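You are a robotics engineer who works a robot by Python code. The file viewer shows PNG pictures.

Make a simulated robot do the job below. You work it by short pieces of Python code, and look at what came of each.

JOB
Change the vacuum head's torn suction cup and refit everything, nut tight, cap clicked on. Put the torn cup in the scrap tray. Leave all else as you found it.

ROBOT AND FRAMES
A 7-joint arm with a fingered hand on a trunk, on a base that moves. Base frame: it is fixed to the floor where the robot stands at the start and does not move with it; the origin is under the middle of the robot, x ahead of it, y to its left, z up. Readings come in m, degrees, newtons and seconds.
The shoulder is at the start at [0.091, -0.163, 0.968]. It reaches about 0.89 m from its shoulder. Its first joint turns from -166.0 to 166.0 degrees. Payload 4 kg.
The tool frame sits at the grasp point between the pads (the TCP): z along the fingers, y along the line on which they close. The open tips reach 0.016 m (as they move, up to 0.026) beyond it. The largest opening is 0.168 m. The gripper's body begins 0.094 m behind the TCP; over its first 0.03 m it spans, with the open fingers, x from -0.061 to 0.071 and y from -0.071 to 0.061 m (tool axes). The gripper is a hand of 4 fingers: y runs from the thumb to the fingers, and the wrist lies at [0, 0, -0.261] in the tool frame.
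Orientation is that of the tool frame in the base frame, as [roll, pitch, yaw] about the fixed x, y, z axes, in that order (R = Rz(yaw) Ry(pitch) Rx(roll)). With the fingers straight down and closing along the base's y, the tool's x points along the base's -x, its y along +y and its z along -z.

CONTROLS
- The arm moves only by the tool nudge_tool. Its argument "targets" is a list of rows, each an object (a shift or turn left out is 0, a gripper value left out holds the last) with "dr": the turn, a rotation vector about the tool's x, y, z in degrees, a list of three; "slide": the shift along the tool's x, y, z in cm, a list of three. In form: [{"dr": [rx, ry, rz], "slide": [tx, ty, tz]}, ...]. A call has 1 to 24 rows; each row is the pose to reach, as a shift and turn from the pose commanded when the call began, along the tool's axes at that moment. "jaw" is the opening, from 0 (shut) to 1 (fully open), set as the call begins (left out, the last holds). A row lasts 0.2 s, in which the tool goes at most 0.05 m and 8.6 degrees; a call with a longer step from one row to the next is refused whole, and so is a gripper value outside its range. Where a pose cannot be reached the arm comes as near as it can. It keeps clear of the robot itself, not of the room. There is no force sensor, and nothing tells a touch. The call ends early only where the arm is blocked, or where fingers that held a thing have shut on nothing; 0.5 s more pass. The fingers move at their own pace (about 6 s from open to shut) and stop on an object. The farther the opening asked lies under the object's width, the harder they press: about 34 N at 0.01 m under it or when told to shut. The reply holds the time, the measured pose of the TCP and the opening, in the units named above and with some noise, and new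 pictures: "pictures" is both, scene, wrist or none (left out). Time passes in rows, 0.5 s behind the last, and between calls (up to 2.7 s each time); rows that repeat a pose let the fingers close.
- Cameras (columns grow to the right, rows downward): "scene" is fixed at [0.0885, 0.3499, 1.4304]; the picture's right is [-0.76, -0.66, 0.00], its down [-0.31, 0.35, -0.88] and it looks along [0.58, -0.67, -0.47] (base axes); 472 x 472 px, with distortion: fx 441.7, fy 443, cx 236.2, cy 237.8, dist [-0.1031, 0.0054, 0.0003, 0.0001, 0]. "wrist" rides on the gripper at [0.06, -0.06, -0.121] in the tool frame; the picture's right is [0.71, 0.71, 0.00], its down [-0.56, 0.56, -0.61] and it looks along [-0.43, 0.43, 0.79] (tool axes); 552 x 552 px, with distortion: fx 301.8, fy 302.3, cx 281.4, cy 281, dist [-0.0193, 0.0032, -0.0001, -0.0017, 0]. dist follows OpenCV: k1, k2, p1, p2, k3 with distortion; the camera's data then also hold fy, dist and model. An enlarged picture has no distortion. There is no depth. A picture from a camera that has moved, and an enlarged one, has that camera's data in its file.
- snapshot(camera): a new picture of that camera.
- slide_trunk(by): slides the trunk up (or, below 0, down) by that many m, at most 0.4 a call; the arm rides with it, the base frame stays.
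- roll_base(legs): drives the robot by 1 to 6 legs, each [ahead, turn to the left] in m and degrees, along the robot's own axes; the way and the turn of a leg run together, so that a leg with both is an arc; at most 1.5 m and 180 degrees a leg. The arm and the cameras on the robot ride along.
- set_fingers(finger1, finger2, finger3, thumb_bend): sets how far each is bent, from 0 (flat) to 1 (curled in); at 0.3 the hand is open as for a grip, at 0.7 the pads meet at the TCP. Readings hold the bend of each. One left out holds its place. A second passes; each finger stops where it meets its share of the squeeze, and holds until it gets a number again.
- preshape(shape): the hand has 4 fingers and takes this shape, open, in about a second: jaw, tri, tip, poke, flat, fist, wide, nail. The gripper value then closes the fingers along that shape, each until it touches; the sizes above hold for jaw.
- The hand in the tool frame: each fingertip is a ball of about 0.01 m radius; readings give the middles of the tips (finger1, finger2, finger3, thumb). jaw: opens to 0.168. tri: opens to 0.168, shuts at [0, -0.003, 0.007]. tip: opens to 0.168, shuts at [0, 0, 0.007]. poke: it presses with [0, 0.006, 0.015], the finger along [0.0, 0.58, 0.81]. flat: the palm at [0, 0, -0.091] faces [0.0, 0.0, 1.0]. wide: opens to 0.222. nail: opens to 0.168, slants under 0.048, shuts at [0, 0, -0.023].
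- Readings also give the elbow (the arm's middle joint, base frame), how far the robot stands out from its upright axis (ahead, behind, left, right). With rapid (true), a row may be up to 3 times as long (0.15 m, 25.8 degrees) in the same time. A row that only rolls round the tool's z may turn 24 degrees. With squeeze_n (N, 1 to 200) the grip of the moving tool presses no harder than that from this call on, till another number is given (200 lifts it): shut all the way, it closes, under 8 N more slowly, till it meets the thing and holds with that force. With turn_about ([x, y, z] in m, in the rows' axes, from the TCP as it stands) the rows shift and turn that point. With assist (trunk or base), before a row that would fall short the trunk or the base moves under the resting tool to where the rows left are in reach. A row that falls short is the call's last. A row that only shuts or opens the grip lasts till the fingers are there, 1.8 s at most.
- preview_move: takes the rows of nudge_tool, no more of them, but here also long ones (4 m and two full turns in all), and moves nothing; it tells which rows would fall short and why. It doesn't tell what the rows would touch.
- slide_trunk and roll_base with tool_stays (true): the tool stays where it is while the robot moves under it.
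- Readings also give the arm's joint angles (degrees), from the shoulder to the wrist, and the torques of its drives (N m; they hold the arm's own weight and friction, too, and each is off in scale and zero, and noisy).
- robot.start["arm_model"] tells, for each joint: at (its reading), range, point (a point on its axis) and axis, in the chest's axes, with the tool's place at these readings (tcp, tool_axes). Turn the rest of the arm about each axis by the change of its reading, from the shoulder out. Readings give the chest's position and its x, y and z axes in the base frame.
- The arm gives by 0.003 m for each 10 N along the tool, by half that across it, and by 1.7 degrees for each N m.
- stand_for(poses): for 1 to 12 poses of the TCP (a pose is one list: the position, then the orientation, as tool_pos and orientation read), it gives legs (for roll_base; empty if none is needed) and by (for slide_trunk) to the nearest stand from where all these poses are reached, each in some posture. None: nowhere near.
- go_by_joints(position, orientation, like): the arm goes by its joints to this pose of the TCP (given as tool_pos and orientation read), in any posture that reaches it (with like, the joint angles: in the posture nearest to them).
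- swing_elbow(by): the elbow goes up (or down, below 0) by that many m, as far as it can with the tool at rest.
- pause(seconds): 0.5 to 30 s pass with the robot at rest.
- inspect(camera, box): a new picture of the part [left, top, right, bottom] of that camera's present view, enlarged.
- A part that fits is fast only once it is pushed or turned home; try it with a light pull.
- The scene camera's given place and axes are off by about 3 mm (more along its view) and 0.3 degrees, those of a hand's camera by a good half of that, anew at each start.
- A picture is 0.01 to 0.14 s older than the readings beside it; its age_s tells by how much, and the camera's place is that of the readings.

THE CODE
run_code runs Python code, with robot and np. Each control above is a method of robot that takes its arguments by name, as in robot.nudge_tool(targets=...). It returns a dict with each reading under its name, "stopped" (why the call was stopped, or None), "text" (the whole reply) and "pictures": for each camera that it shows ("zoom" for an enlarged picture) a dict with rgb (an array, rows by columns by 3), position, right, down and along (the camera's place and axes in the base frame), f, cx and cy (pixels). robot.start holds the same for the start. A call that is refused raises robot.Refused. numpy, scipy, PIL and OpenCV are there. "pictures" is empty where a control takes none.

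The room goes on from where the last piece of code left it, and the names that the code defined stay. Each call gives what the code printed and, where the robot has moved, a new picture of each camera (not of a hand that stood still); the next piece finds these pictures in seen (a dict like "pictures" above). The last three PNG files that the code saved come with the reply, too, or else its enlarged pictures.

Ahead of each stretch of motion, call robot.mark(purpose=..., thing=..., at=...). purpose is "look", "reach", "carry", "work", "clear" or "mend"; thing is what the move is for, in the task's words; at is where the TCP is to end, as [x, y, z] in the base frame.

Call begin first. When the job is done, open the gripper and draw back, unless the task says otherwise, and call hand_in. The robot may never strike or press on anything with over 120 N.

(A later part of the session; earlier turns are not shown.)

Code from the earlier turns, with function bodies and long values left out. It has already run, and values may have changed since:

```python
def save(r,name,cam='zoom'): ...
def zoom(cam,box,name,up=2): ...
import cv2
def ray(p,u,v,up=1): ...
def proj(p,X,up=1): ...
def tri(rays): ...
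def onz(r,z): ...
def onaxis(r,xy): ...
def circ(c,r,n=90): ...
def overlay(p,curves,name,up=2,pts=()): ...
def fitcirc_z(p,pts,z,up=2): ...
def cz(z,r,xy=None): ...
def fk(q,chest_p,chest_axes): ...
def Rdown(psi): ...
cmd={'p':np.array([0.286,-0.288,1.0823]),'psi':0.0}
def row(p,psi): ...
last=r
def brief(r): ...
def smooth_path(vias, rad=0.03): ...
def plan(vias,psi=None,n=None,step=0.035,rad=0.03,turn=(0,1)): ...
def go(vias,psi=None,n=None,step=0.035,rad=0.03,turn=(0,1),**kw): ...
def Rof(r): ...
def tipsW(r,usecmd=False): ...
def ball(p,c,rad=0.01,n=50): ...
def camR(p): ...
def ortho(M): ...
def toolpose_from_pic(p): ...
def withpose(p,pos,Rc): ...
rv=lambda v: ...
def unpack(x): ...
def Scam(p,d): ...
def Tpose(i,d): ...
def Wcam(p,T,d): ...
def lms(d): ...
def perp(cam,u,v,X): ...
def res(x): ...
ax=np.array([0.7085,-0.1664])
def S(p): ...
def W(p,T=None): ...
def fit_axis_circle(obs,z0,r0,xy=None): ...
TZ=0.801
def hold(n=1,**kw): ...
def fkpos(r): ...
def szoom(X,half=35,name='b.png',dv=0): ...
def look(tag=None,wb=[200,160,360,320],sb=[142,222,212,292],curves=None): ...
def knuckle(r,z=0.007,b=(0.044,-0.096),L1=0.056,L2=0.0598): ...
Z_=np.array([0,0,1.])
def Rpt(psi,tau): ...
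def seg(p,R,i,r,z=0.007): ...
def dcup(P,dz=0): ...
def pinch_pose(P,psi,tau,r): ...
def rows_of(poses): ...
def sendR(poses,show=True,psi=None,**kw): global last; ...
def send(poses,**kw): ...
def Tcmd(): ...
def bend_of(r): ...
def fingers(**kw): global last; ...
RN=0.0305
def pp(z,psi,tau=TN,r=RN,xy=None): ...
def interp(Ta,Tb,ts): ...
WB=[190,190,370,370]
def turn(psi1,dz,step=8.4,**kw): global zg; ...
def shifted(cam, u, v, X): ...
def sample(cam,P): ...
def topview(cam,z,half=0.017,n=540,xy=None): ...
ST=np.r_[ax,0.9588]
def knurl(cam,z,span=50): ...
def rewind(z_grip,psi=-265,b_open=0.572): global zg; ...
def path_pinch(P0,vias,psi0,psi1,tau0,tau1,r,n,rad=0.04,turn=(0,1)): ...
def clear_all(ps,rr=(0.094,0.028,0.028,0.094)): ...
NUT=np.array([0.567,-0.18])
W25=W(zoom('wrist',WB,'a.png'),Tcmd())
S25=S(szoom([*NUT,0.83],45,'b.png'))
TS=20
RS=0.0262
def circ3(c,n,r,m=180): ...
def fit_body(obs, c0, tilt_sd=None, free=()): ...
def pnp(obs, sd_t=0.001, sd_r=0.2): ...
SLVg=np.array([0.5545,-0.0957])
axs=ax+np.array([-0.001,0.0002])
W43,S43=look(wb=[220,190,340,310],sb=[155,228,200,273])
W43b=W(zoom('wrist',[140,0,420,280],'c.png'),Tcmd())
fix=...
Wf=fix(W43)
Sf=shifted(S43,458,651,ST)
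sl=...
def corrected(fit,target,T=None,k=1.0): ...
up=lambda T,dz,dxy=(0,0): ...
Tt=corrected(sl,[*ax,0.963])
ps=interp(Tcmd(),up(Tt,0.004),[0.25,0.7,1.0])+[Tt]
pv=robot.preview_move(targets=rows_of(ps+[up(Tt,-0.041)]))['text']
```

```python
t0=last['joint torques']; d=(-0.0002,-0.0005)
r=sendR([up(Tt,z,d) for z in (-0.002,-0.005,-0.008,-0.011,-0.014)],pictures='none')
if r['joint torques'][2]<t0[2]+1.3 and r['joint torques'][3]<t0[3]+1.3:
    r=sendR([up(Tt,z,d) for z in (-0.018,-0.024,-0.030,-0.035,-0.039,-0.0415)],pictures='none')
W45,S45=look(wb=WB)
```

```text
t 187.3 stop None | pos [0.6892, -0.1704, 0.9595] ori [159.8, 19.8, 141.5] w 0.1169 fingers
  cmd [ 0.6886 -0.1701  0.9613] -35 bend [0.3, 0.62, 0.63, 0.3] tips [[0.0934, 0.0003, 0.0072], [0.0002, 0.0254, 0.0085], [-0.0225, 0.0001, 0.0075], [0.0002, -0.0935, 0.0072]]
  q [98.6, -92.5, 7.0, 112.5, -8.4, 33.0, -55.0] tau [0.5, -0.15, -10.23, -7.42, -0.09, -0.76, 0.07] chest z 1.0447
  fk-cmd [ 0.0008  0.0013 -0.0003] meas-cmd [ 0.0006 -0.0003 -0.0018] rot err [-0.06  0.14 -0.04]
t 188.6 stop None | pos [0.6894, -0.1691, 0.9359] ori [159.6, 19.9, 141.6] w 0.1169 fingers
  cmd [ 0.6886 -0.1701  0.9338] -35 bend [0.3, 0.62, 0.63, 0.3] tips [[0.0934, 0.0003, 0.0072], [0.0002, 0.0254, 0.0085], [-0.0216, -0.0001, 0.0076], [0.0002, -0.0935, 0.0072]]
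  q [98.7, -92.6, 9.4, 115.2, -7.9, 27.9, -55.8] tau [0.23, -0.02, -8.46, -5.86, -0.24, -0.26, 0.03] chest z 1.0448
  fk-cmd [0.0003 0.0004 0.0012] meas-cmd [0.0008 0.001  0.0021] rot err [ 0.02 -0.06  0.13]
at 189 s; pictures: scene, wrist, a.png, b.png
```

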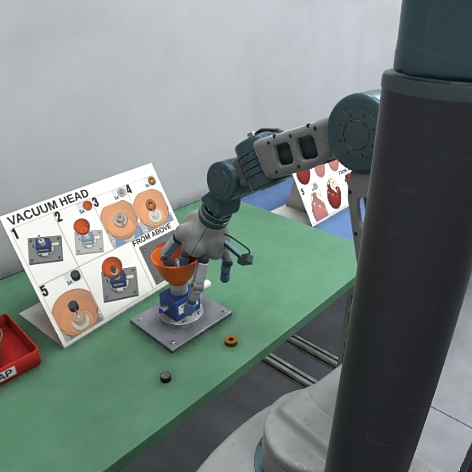

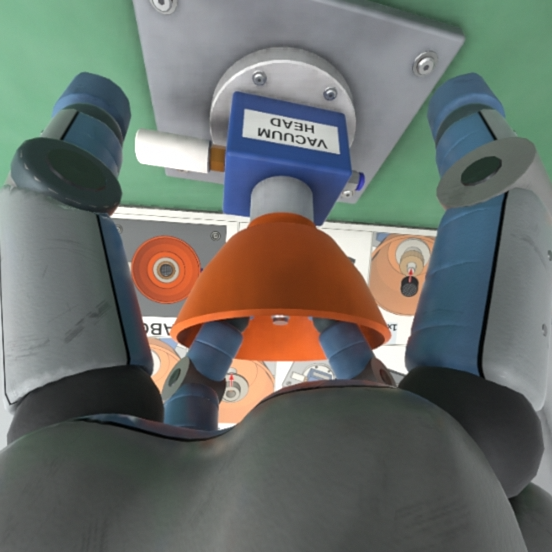

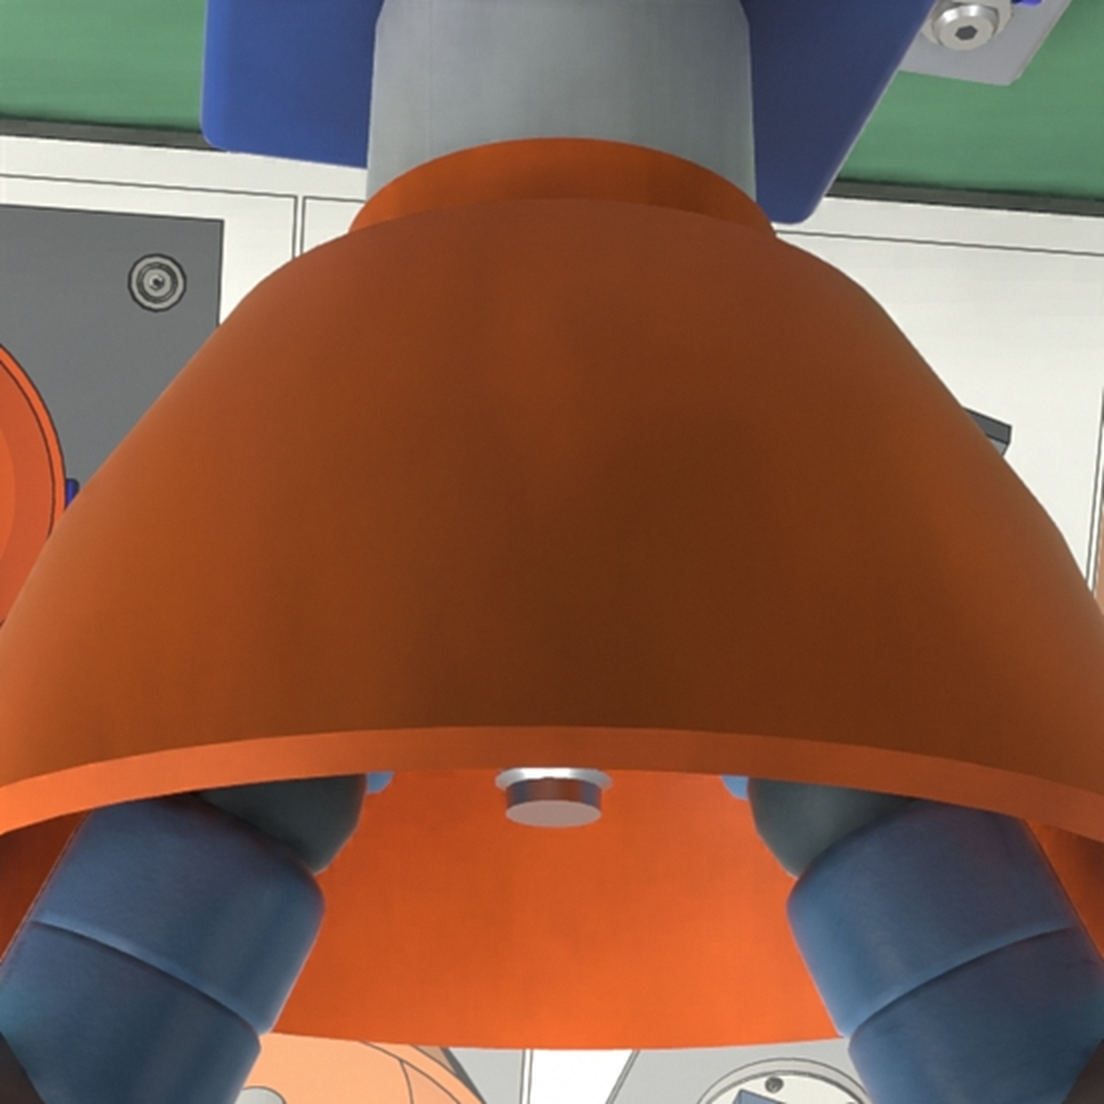

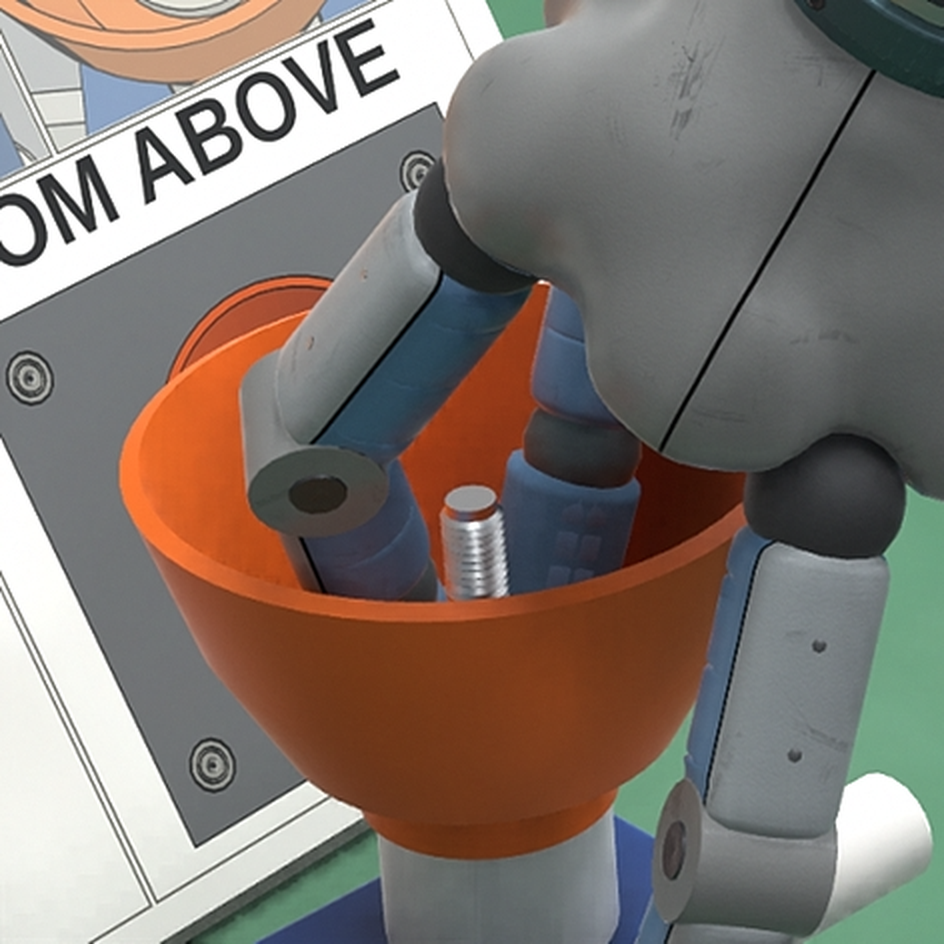

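```python
robot.mark(purpose='clear',thing="flanged sleeve",at=list(pp(0.995,-40,20,RS)[0]))
r=fingers(finger2=0.607,finger3=0.607)
ps=[up(Tt,z,d) for z in (-0.037,-0.028,-0.015)]+interp(up(Tt,-0.015,d),pp(0.995,-40,20,RS),[0.5,0.85,1])
print(clear_all(ps,(0.094,0.031,0.031,0.094)))
r=sendR(ps,psi=-40)
W46,S46=look(wb=[220,150,340,270],curves=[cz(0.9588,0.004),cz(0.9368,0.0104),cz(0.9248,0.02)])
```

```text
t 189.8 stop None | pos [0.6892, -0.1707, 0.9328] ori [159.8, 19.7, 141.5] w 0.1169 fingers
  cmd [ 0.6886 -0.1701  0.9338] -35 bend [0.3, 0.6, 0.6, 0.3] tips [[0.0934, 0.0003, 0.0072], [-0.0009, 0.0307, 0.0075], [-0.0299, 0.0002, 0.0074], [0.0002, -0.0935, 0.0072]]
  q [98.6, -92.6, 9.5, 115.3, -7.9, 27.8, -55.8] tau [-0.17, -0.12, -10.79, -7.11, -0.19, -0.66, 0.1] chest z 1.0447
[np.float64(0.053), np.float64(0.015), np.float64(0.0154), np.float64(0.0532)]
t 191.5 stop None | pos [0.6881, -0.168, 0.9936] ori [165.6, 14.3, 138.1] w 0.1169 fingers
  cmd [ 0.6888 -0.1681  0.9952] -40 bend [0.3, 0.6, 0.6, 0.3] tips [[0.0934, 0.0003, 0.0072], [0.0004, 0.0297, 0.0072], [-0.0306, -0.0004, 0.0065], [0.0002, -0.0935, 0.0072]]
  q [90.8, -88.5, 5.4, 104.2, -3.6, 50.3, -49.1] tau [-0.02, -0.2, -10.36, -7.85, 0.09, -0.4, 0.08] chest z 1.0447
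  fk-cmd [0.0004 0.0006 0.0002] meas-cmd [-0.0007  0.0001 -0.0016] rot err [-0.23 -0.21 -0.13]
at 191 s; pictures: scene, wrist, b.png, a.png
```

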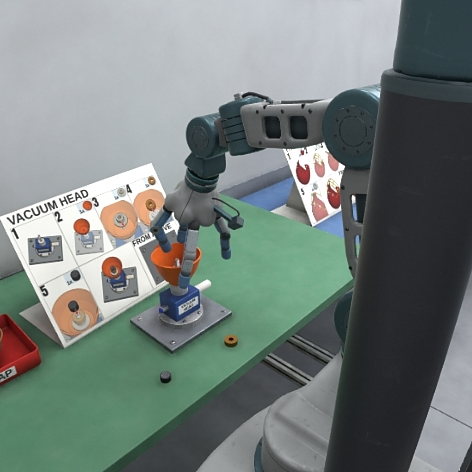

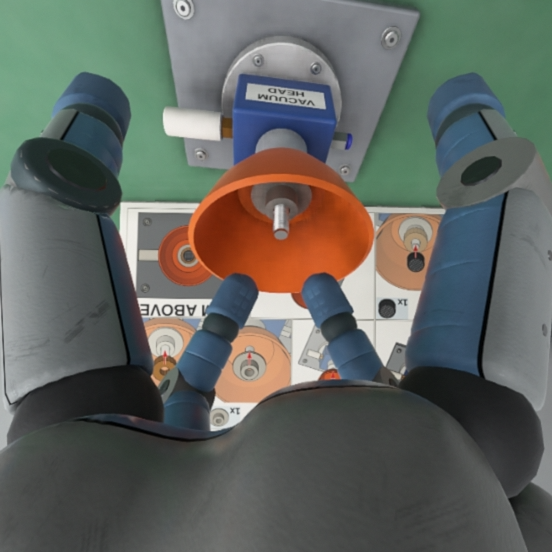

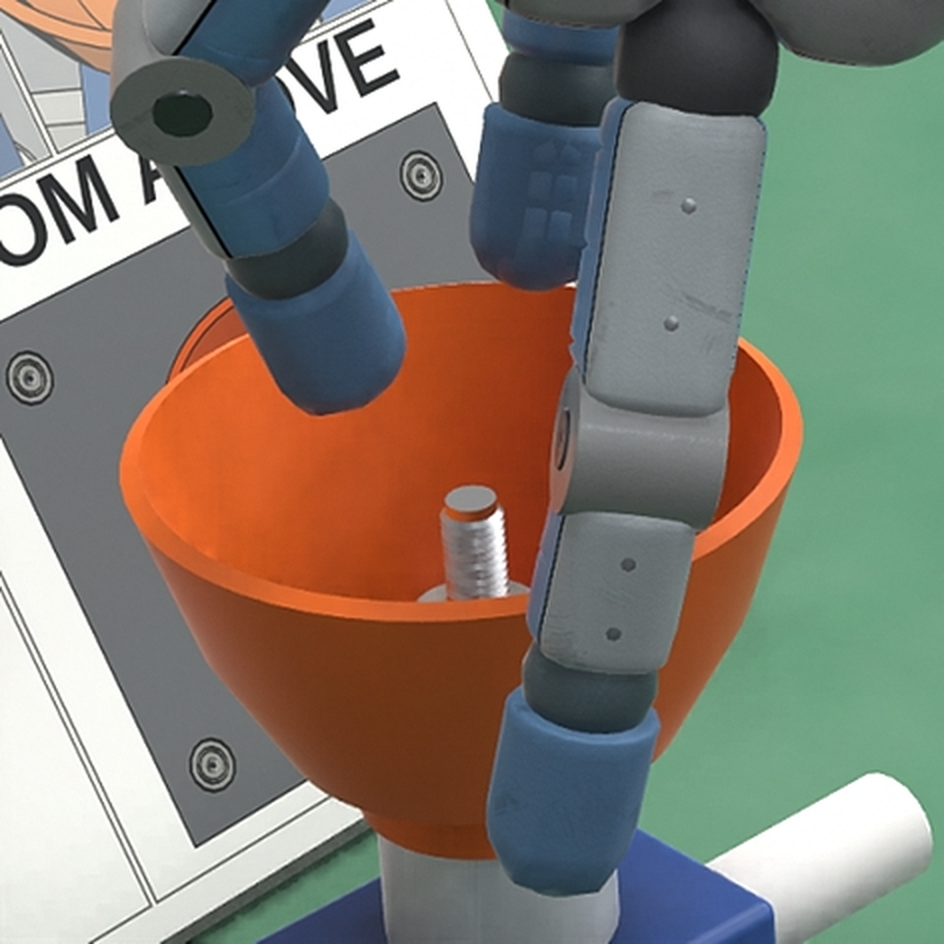

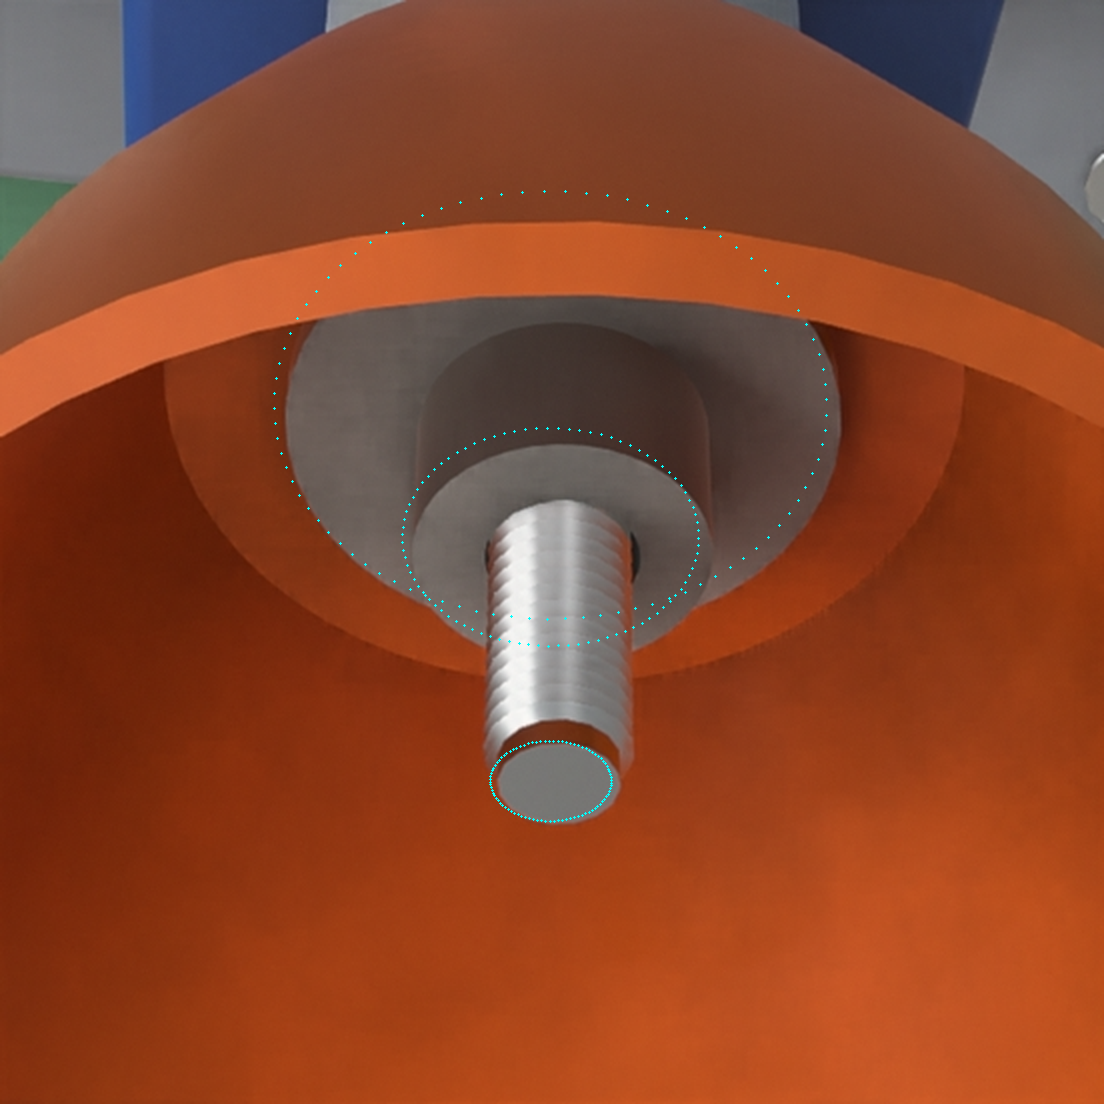

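```python
print(onz(ray(S25,472,541,2),TZ+0.012),onz(ray(W25,538,597,2),TZ+0.012))
nf=fit_body([(W25,'H',0.0136,[(385,597),(691,597),(540,502),(540,682)]),(W25,0,0.0136,[(540,407),(450,428),(632,430)]),(W25,'H','ri',[(478,597),(598,597),(538,563),(538,632)])],[*NUT,TZ],tilt_sd=0.2,free={'H':0.012,'ri':0.0054}); print(nf)
NUTg=np.array([0.5665,-0.1812]); TP_=11
ps=path_pinch([*ax,0.995],[[0.69,-0.168,1.002],[*NUTg,0.99],[*NUTg,0.835]],-40,-47,20,TP_,RN,13,rad=0.05,turn=(0,0.7))
pv=robot.preview_move(targets=rows_of(ps+[pp(0.8105,-47,TP_,RN,NUTg)]))['text']; print(pv,clear_all(ps,(0.094,0.03,0.03,0.094))); assert pv.startswith('every')
robot.mark(purpose='reach',thing="nut",at=list(pp(0.8105,-47,TP_,RN,NUTg)[0]))
r=sendR(ps,psi=-47,pictures='none')
r=fingers(finger2=0.578,finger3=0.578)
W47=W(zoom('wrist',[190,160,370,340],'a.png'),Tcmd()); S47=S(szoom([*NUT,0.83],45,'b.png'))
overlay(W47,[cz(TZ+0.012,0.0054,NUTg),cz(TZ+0.012,0.0138,NUTg)],'a.png')
```

```text
[ 0.5689 -0.1789  0.813 ] [ 0.5664 -0.1812  0.813 ]
(array([ 0.5663, -0.1812,  0.8028]), array([0., 0.]), {'H': np.float64(0.0104), 'ri': np.float64(0.0053)}, 5e-05)
every row is in reach
fingertips at the last pose, as now bent (base frame): [[0.484, -0.112, 0.793], [0.568, -0.16, 0.81], [0.567, -0.203, 0.811], [0.479, -0.244, 0.793]] [np.float64(0.0602), np.float64(0.0288), np.float64(0.0287), np.float64(0.0602)]
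t 194.4 stop None | pos [0.5437, -0.1796, 0.8362] ori [172.1, 7.7, 132.5] w 0.1169 fingers
  cmd [ 0.544  -0.1804  0.8378] -47 bend [0.3, 0.6, 0.6, 0.3] tips [[0.0934, 0.0003, 0.0072], [0.0004, 0.0297, 0.0072], [-0.0306, -0.0004, 0.0065], [0.0002, -0.0935, 0.0072]]
  q [107.1, -102.9, 9.9, 132.3, -0.6, 26.8, -46.9] tau [0.02, -0.54, -9.37, -5.43, 0.11, -0.26, 0.11] chest z 1.0452
  fk-cmd [ 0.0005  0.0012 -0.0007] meas-cmd [-0.0003  0.0008 -0.0016] rot err [ 0.09 -0.02  0.04]
t 195.3 stop None | pos [0.5437, -0.1795, 0.8365] ori [172.1, 7.7, 132.5] w 0.1169 fingers
  cmd [ 0.544  -0.1804  0.8378] -47 bend [0.3, 0.57, 0.57, 0.3] tips [[0.0934, 0.0003, 0.0072], [-0.0005, 0.0356, 0.0064], [-0.0372, 0.0, 0.0062], [0.0002, -0.0935, 0.0072]]
  q [107.2, -102.9, 9.8, 132.3, -0.6, 26.9, -46.9] tau [0.12, -0.21, -9.16, -5.78, 0.02, -0.25, 0.16] chest z 1.0452
at 195 s; pictures: scene, wrist, b.png, a.png
```

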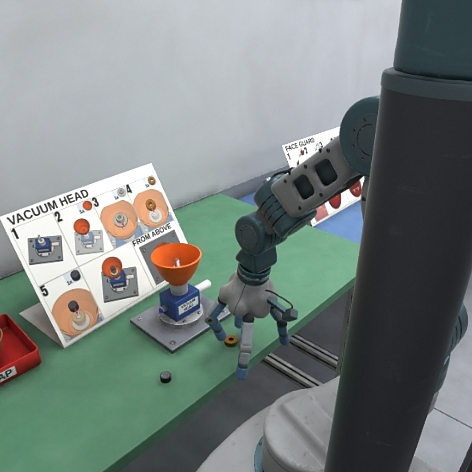

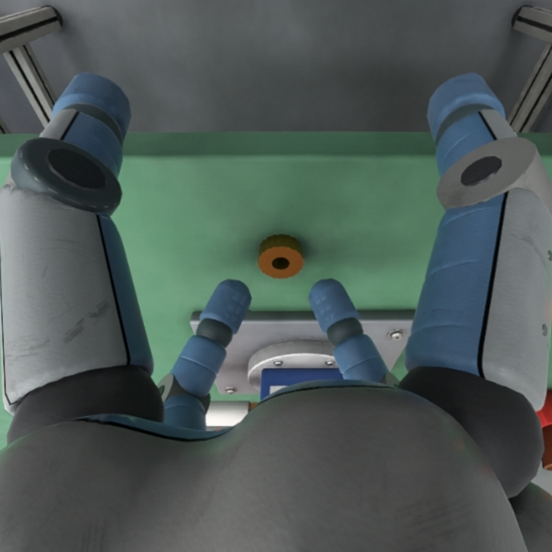

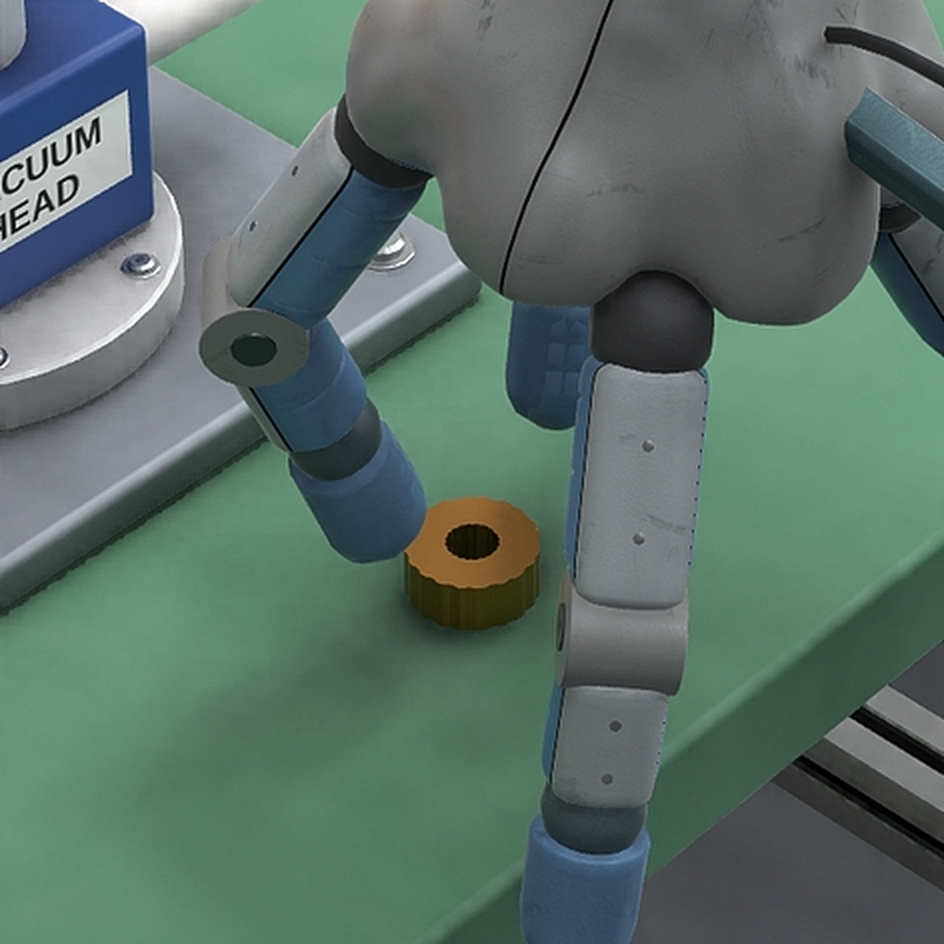

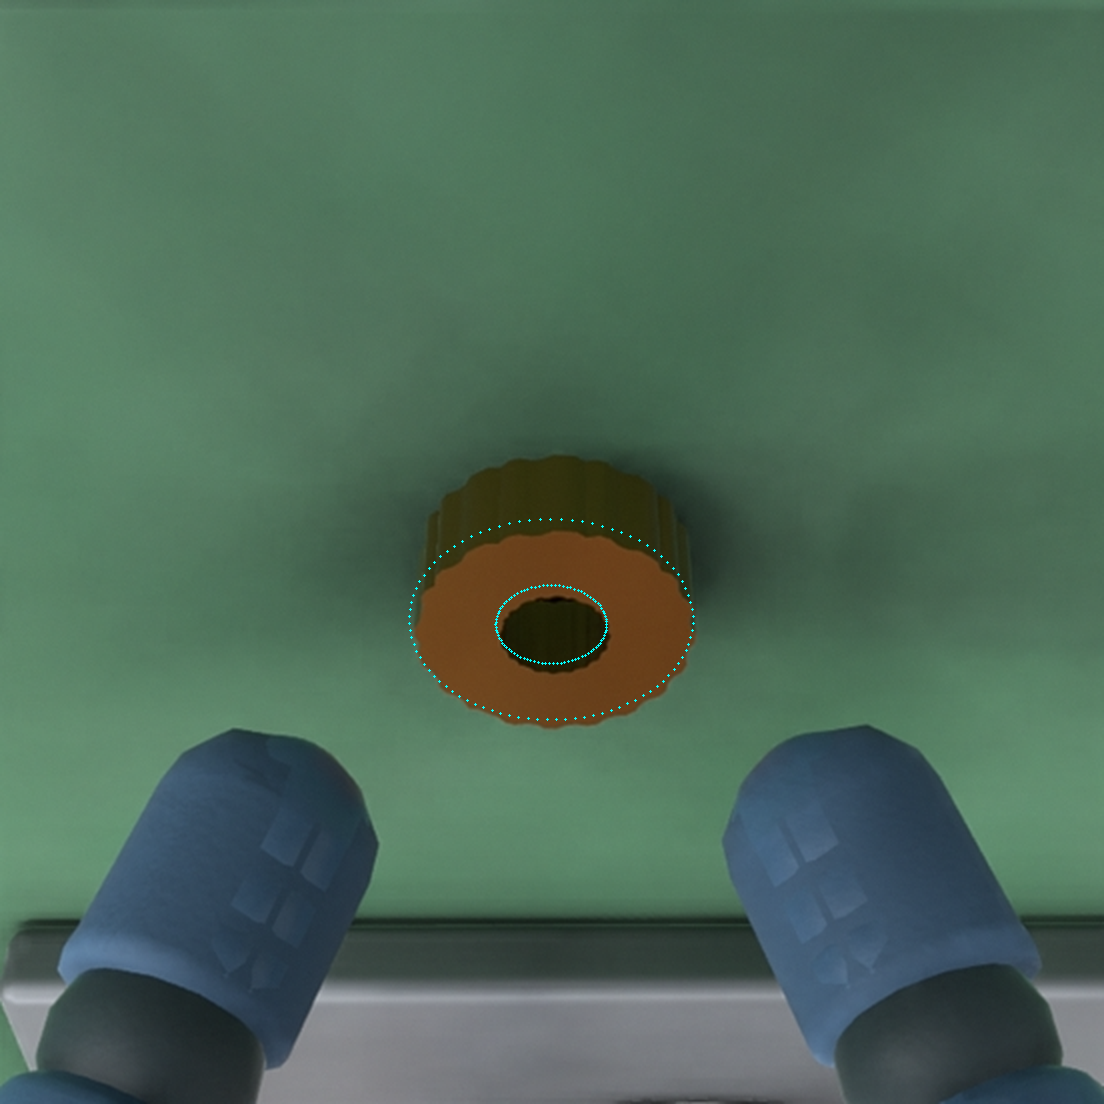

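```python
print(tri([ray(W25,538,597,2),ray(W47,554,635,2)]),onz(ray(S47,472,541,2),TZ+0.011),onz(ray(W47,554,635,2),TZ+0.011))
NUTg=np.array([0.568,-0.181])
r=sendR([pp(z,-47,TP_,RN,NUTg) for z in (0.829,0.820,0.813,0.8098)],pictures='none')
W48=W(zoom('wrist',WB,'a.png'),Tcmd())
robot.mark(purpose='work',thing="nut",at=list(cmd['p']))
r=fingers(finger2=0.635,finger3=0.635); print(fkpos(r)-cmd['p'])
W49=W(zoom('wrist',WB,'c.png'),Tcmd()); S49=S(szoom([*NUT,0.82],30,'b.png'))
```

```text
(array([ 0.5718, -0.1813,  0.8091]), [0.0002, 0.0002]) [ 0.5696 -0.1797  0.812 ] [ 0.5689 -0.181   0.812 ]
t 196.6 stop None | pos [0.5465, -0.18, 0.8123] ori [172.0, 7.7, 132.5] w 0.1169 fingers
  cmd [ 0.5455 -0.1802  0.8126] -47 bend [0.3, 0.57, 0.57, 0.3] tips [[0.0934, 0.0003, 0.0072], [-0.0002, 0.0354, 0.0068], [-0.0372, 0.0, 0.0062], [0.0002, -0.0935, 0.0072]]
  q [106.4, -102.2, 14.1, 133.3, -0.6, 21.5, -46.9] tau [0.73, -0.57, -9.03, -4.29, 0.12, -0.1, 0.12] chest z 1.0452
  fk-cmd [0.0002 0.0005 0.0004] meas-cmd [ 0.001   0.0002 -0.0003] rot err [ 0.16 -0.09  0.05]
t 197.9 stop None | pos [0.5473, -0.1797, 0.8169] ori [171.8, 8.7, 132.5] w 0.1169 fingers
  cmd [ 0.5455 -0.1802  0.8126] -47 bend [0.3, 0.62, 0.59, 0.3] tips [[0.0934, 0.0003, 0.0072], [0.0004, 0.0251, 0.0068], [-0.0318, 0.0002, 0.0115], [0.0002, -0.0935, 0.0072]]
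  q [106.5, -102.9, 13.3, 133.6, 0.0, 21.3, -46.6] tau [-0.28, -0.2, -5.3, -2.35, 0.05, 0.56, 0.15] chest z 1.0451
[ 0.0025 -0.0002  0.0041]
at 198 s; pictures: scene, wrist, a.png, c.png, b.png
```

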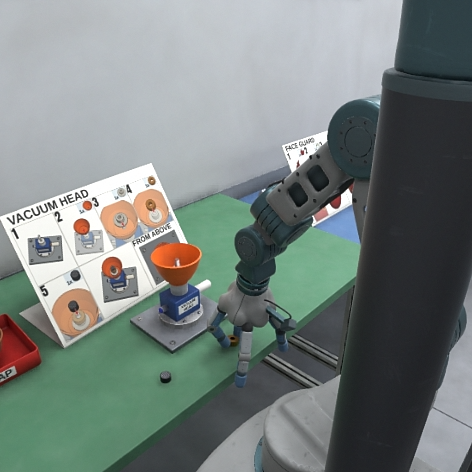

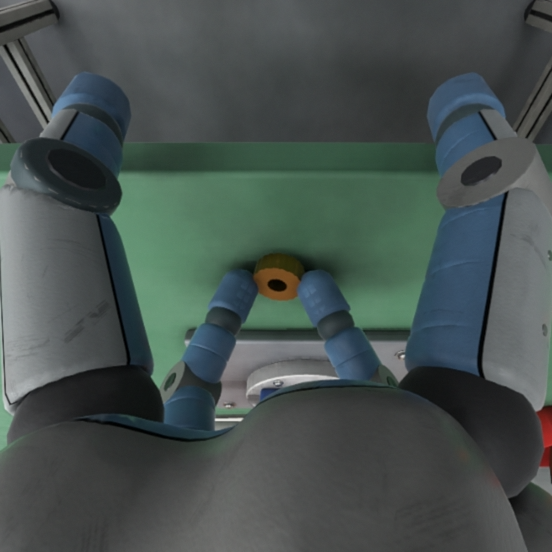

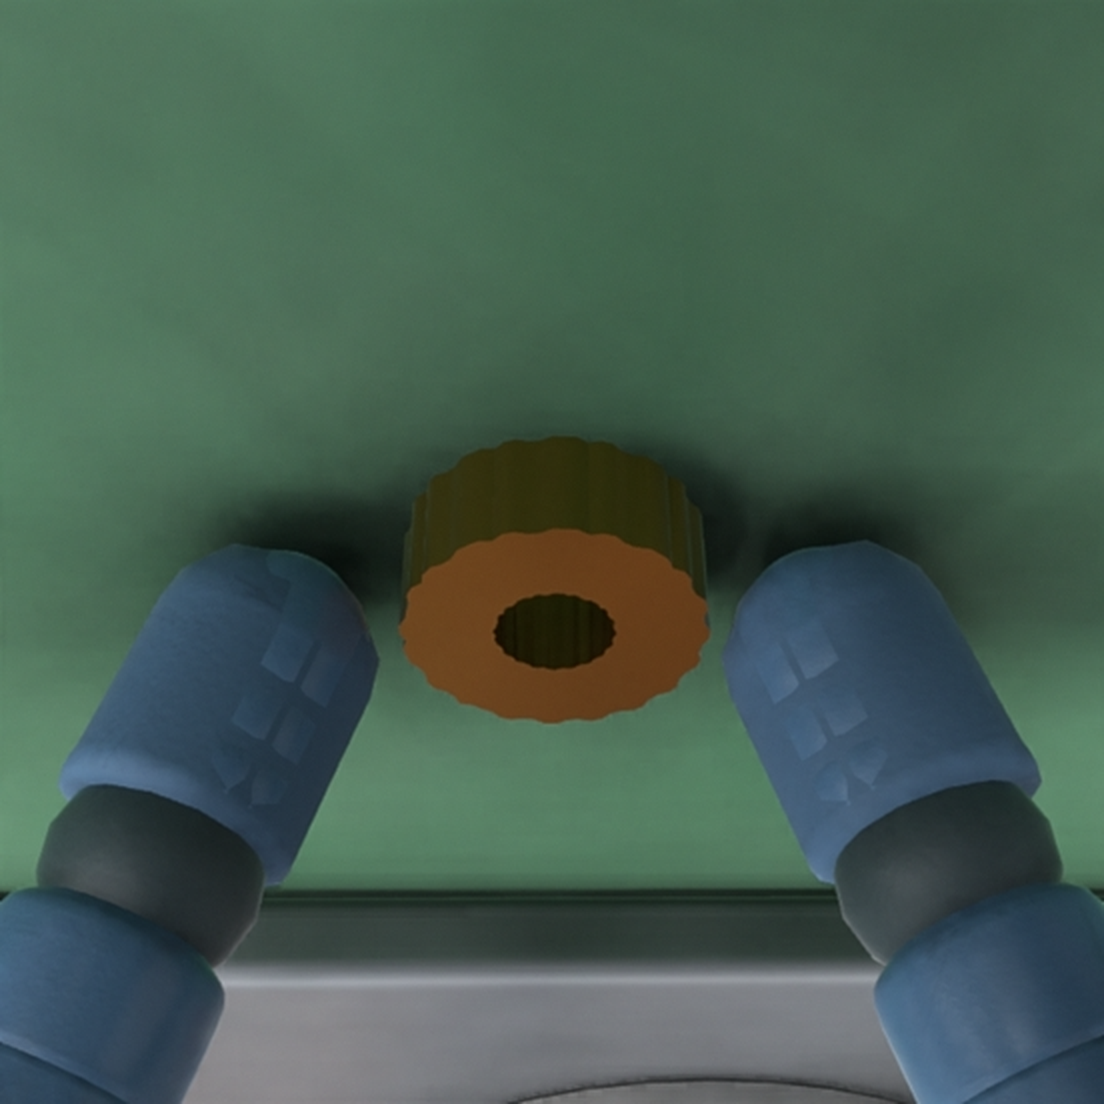

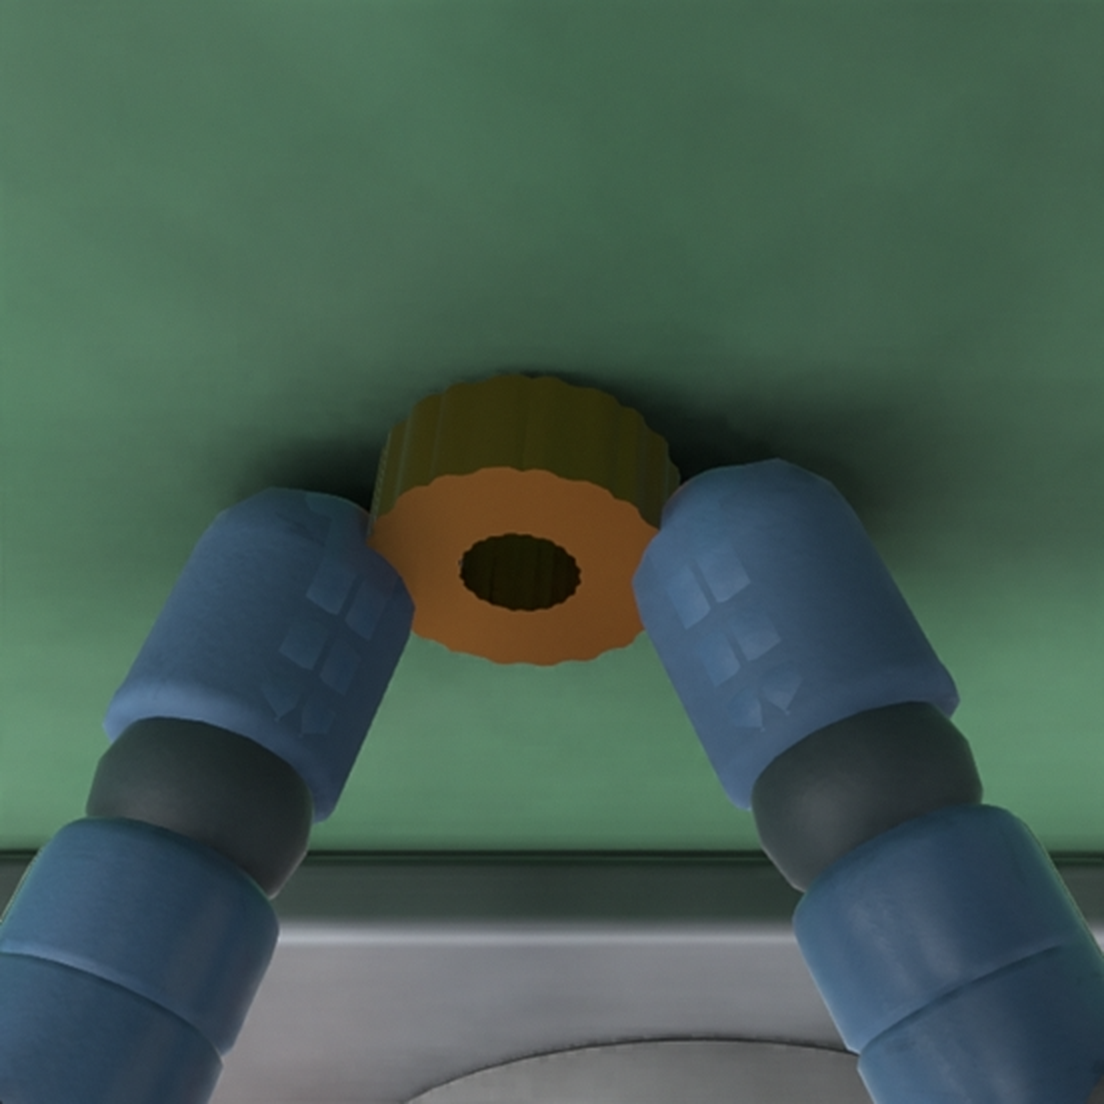

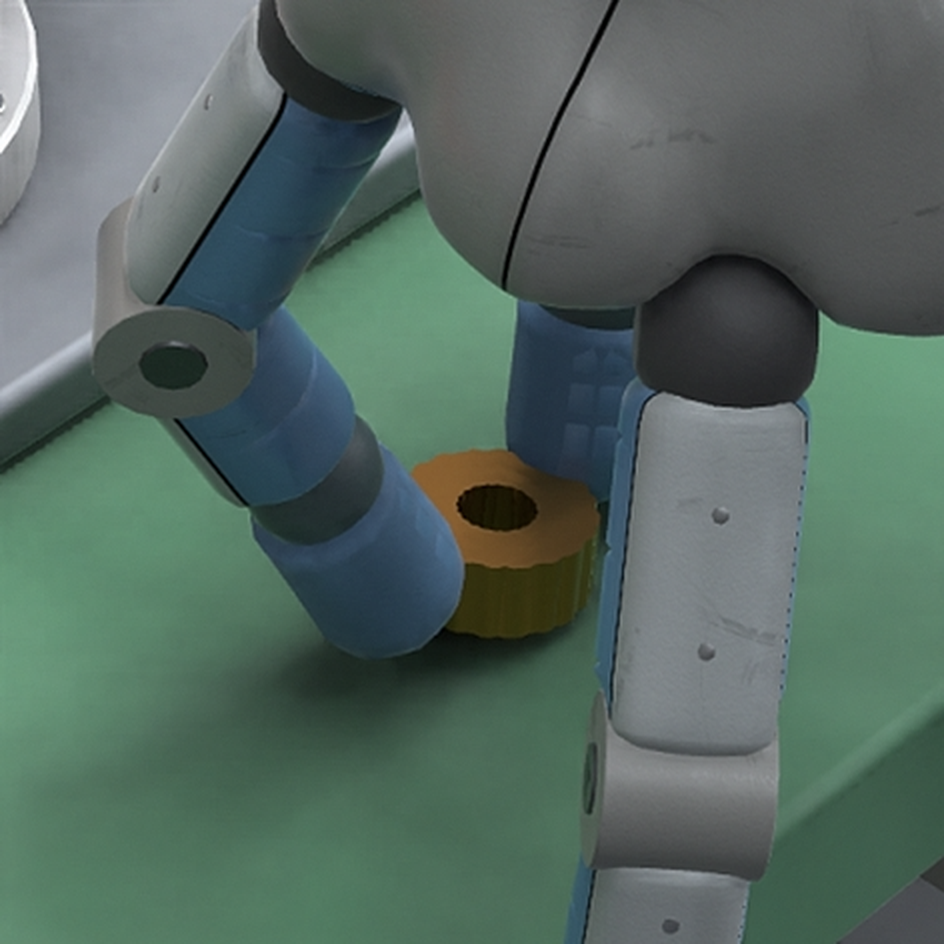

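```python
robot.mark(purpose='carry',thing="nut",at=list(pp(0.822,-47,TP_,RN,NUTg)[0]))
r=sendR([pp(z,-47,TP_,RN,NUTg) for z in (0.812,0.815,0.818,0.822)])
W50=W(zoom('wrist',WB,'c.png'),Tcmd()); S50=S(szoom([*NUT,0.82],30,'b.png'))
```

```text
t 199.6 stop None | pos [0.5458, -0.1809, 0.8247] ori [172.2, 7.6, 132.5] w 0.1169 fingers
  cmd [ 0.5455 -0.1802  0.8248] -47 bend [0.3, 0.61, 0.59, 0.3] tips [[0.0934, 0.0003, 0.0072], [0.0, 0.0277, 0.0057], [-0.0303, 0.0001, 0.0104], [0.0002, -0.0935, 0.0072]]
  q [106.2, -102.2, 11.8, 133.1, -0.6, 24.1, -46.8] tau [0.42, 0.06, -9.31, -5.48, -0.09, -0.35, 0.09] chest z 1.0451
  fk-cmd [0.0013 0.0004 0.    ] meas-cmd [ 0.0003 -0.0007 -0.0001] rot err [0.1  0.12 0.03]
at 200 s; pictures: scene, wrist, c.png, b.png
```

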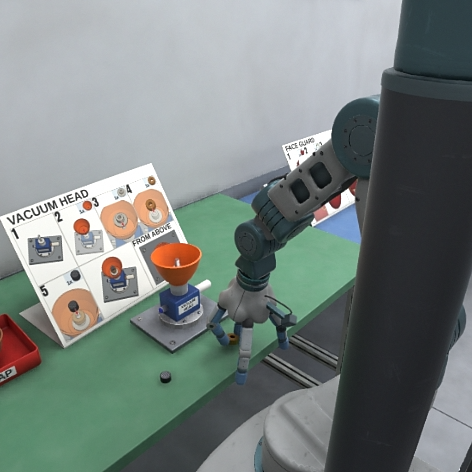

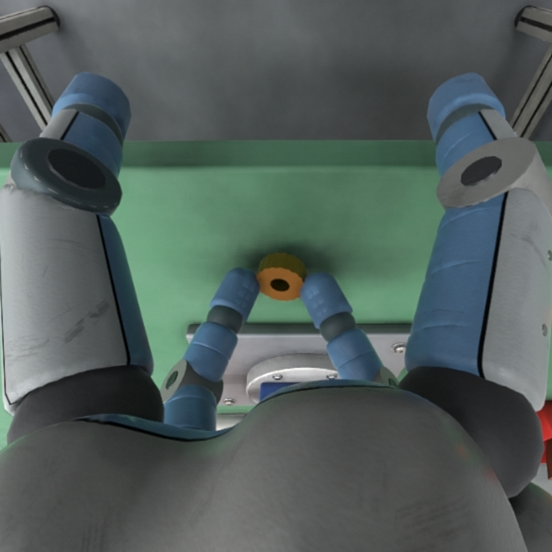

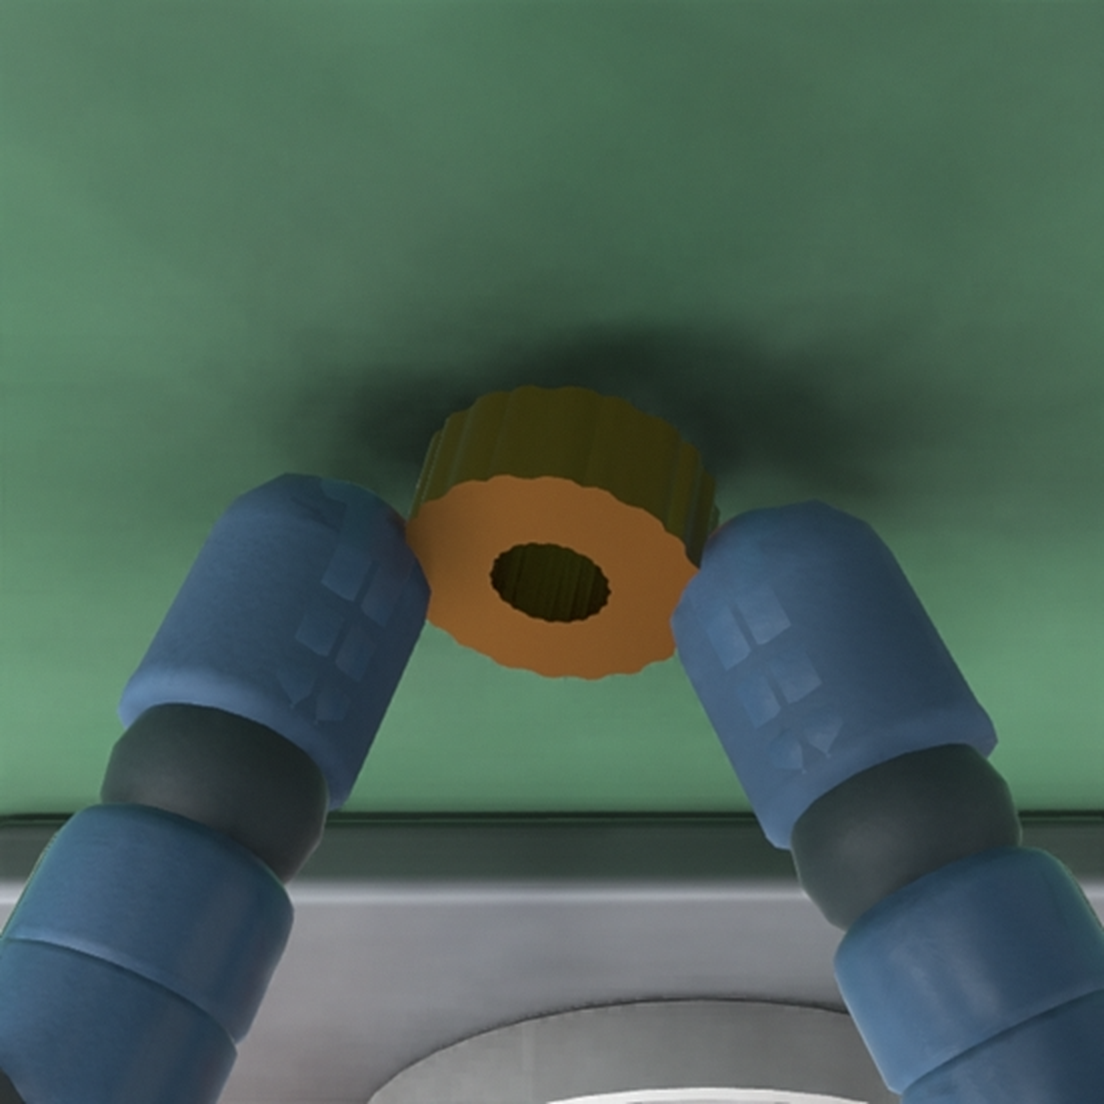

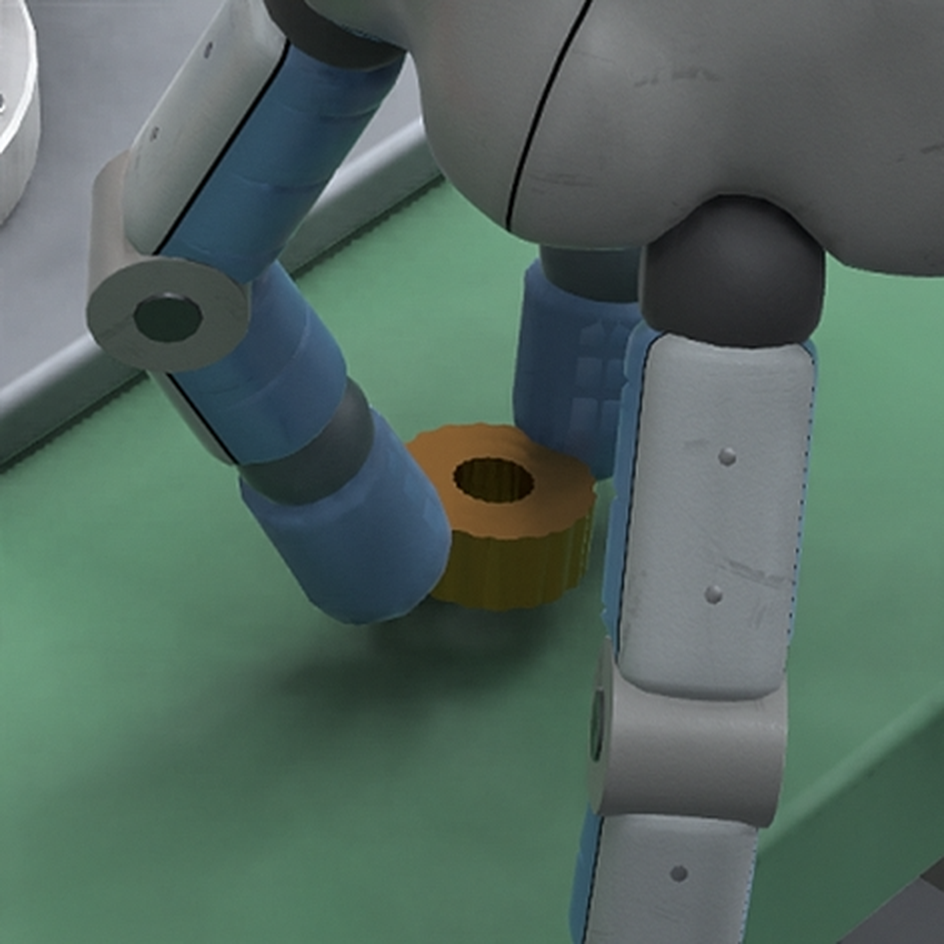

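```python
def hull_pts(cam,mask_fn,seed,up=2):
    im=np.asarray(cam['rgb'],float); im=cv2.resize(im,None,fx=up,fy=up,interpolation=cv2.INTER_CUBIC); m=mask_fn(im).astype('uint8')
    n,lab=cv2.connectedComponents(m); m=(lab==lab[seed[1],seed[0]]).astype('uint8')
    cs,h=cv2.findContours(m,cv2.RETR_CCOMP,cv2.CHAIN_APPROX_NONE); cs=sorted(cs,key=len,reverse=True)
    return [c[:,0,:] for c in cs[:2]],im
cs,im=hull_pts(W50,lambda I:(I[...,0]>80)&(I[...,0]>1.3*I[...,1]),(560,650))
outer=[tuple(p) for p in cs[0][::12] if 440<p[0]<665]; inner=[tuple(p) for p in cs[1][::12]]
nf=fit_body([(W50,0.011,0.01355,outer),(W50,0.011,0.0053,inner),(W50,0,0.0136,[(545,386),(480,398),(650,413),(700,455)]),(S50,0.011,0,[(494,479)])],[*NUTg,0.81]); print(nf)
n=np.r_[np.tan(np.radians(nf[1])),1]; n/=np.linalg.norm(n)
for t in (cmd['p']+np.array(last['fingertips'])@cmd['R'].T)[1:3]:
    e=t-nf[0]; print('h',e@n,'radial',e-n*(e@n),np.linalg.norm(e-n*(e@n)))
```

```text
(array([ 0.5665, -0.1791,  0.8085]), array([ -0.5, -10.3]), {}, 0.00015)
h 0.010948383226859827 radial [0.0001 0.0197 0.0036] 0.02005538039085768
h 0.014089138516895312 radial [ 0.0014 -0.0207 -0.0038] 0.021105824624807392
at 200 s; pictures: none, as the robot has not moved
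```

```python
robot.mark(purpose='mend',thing="nut",at=list(pp(0.816,-47,TP_,RN,NUTg)[0]))
r=sendR([pp(z,-47,TP_,RN,NUTg+[0.001,0]) for z in (0.819,0.816)],pictures='none')
r=fingers(finger2=0.585,finger3=0.585)
W51=W(zoom('wrist',WB,'c.png'),Tcmd()); S51=S(szoom([*NUT,0.82],30,'b.png'))
```

```text
t 200.4 stop None | pos [0.548, -0.1797, 0.8188] ori [172.1, 7.7, 132.5] w 0.1169 fingers
  cmd [ 0.5465 -0.1802  0.8188] -47 bend [0.3, 0.64, 0.57, 0.3] tips [[0.0934, 0.0003, 0.0072], [-0.0004, 0.0209, 0.0079], [-0.0338, -0.0005, 0.0121], [0.0002, -0.0935, 0.0072]]
  q [105.9, -101.9, 13.0, 133.1, -0.6, 22.9, -46.7] tau [0.1, -0.25, -9.11, -5.36, 0.1, -0.27, 0.12] chest z 1.0451
  fk-cmd [0.0002 0.0018 0.    ] meas-cmd [0.0015 0.0005 0.    ] rot err [ 0.09 -0.02  0.04]
t 201.3 stop None | pos [0.5477, -0.1805, 0.8177] ori [172.1, 7.7, 132.5] w 0.1169 fingers
  cmd [ 0.5465 -0.1802  0.8188] -47 bend [0.3, 0.58, 0.57, 0.3] tips [[0.0934, 0.0003, 0.0072], [0.0002, 0.0348, 0.0068], [-0.0358, 0.0004, 0.0069], [0.0002, -0.0935, 0.0072]]
  q [105.9, -101.9, 13.1, 133.1, -0.6, 22.8, -46.8] tau [0.09, 0.01, -9.68, -5.37, 0.0, -0.19, 0.14] chest z 1.0451
at 201 s; pictures: scene, wrist, c.png, b.png
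```

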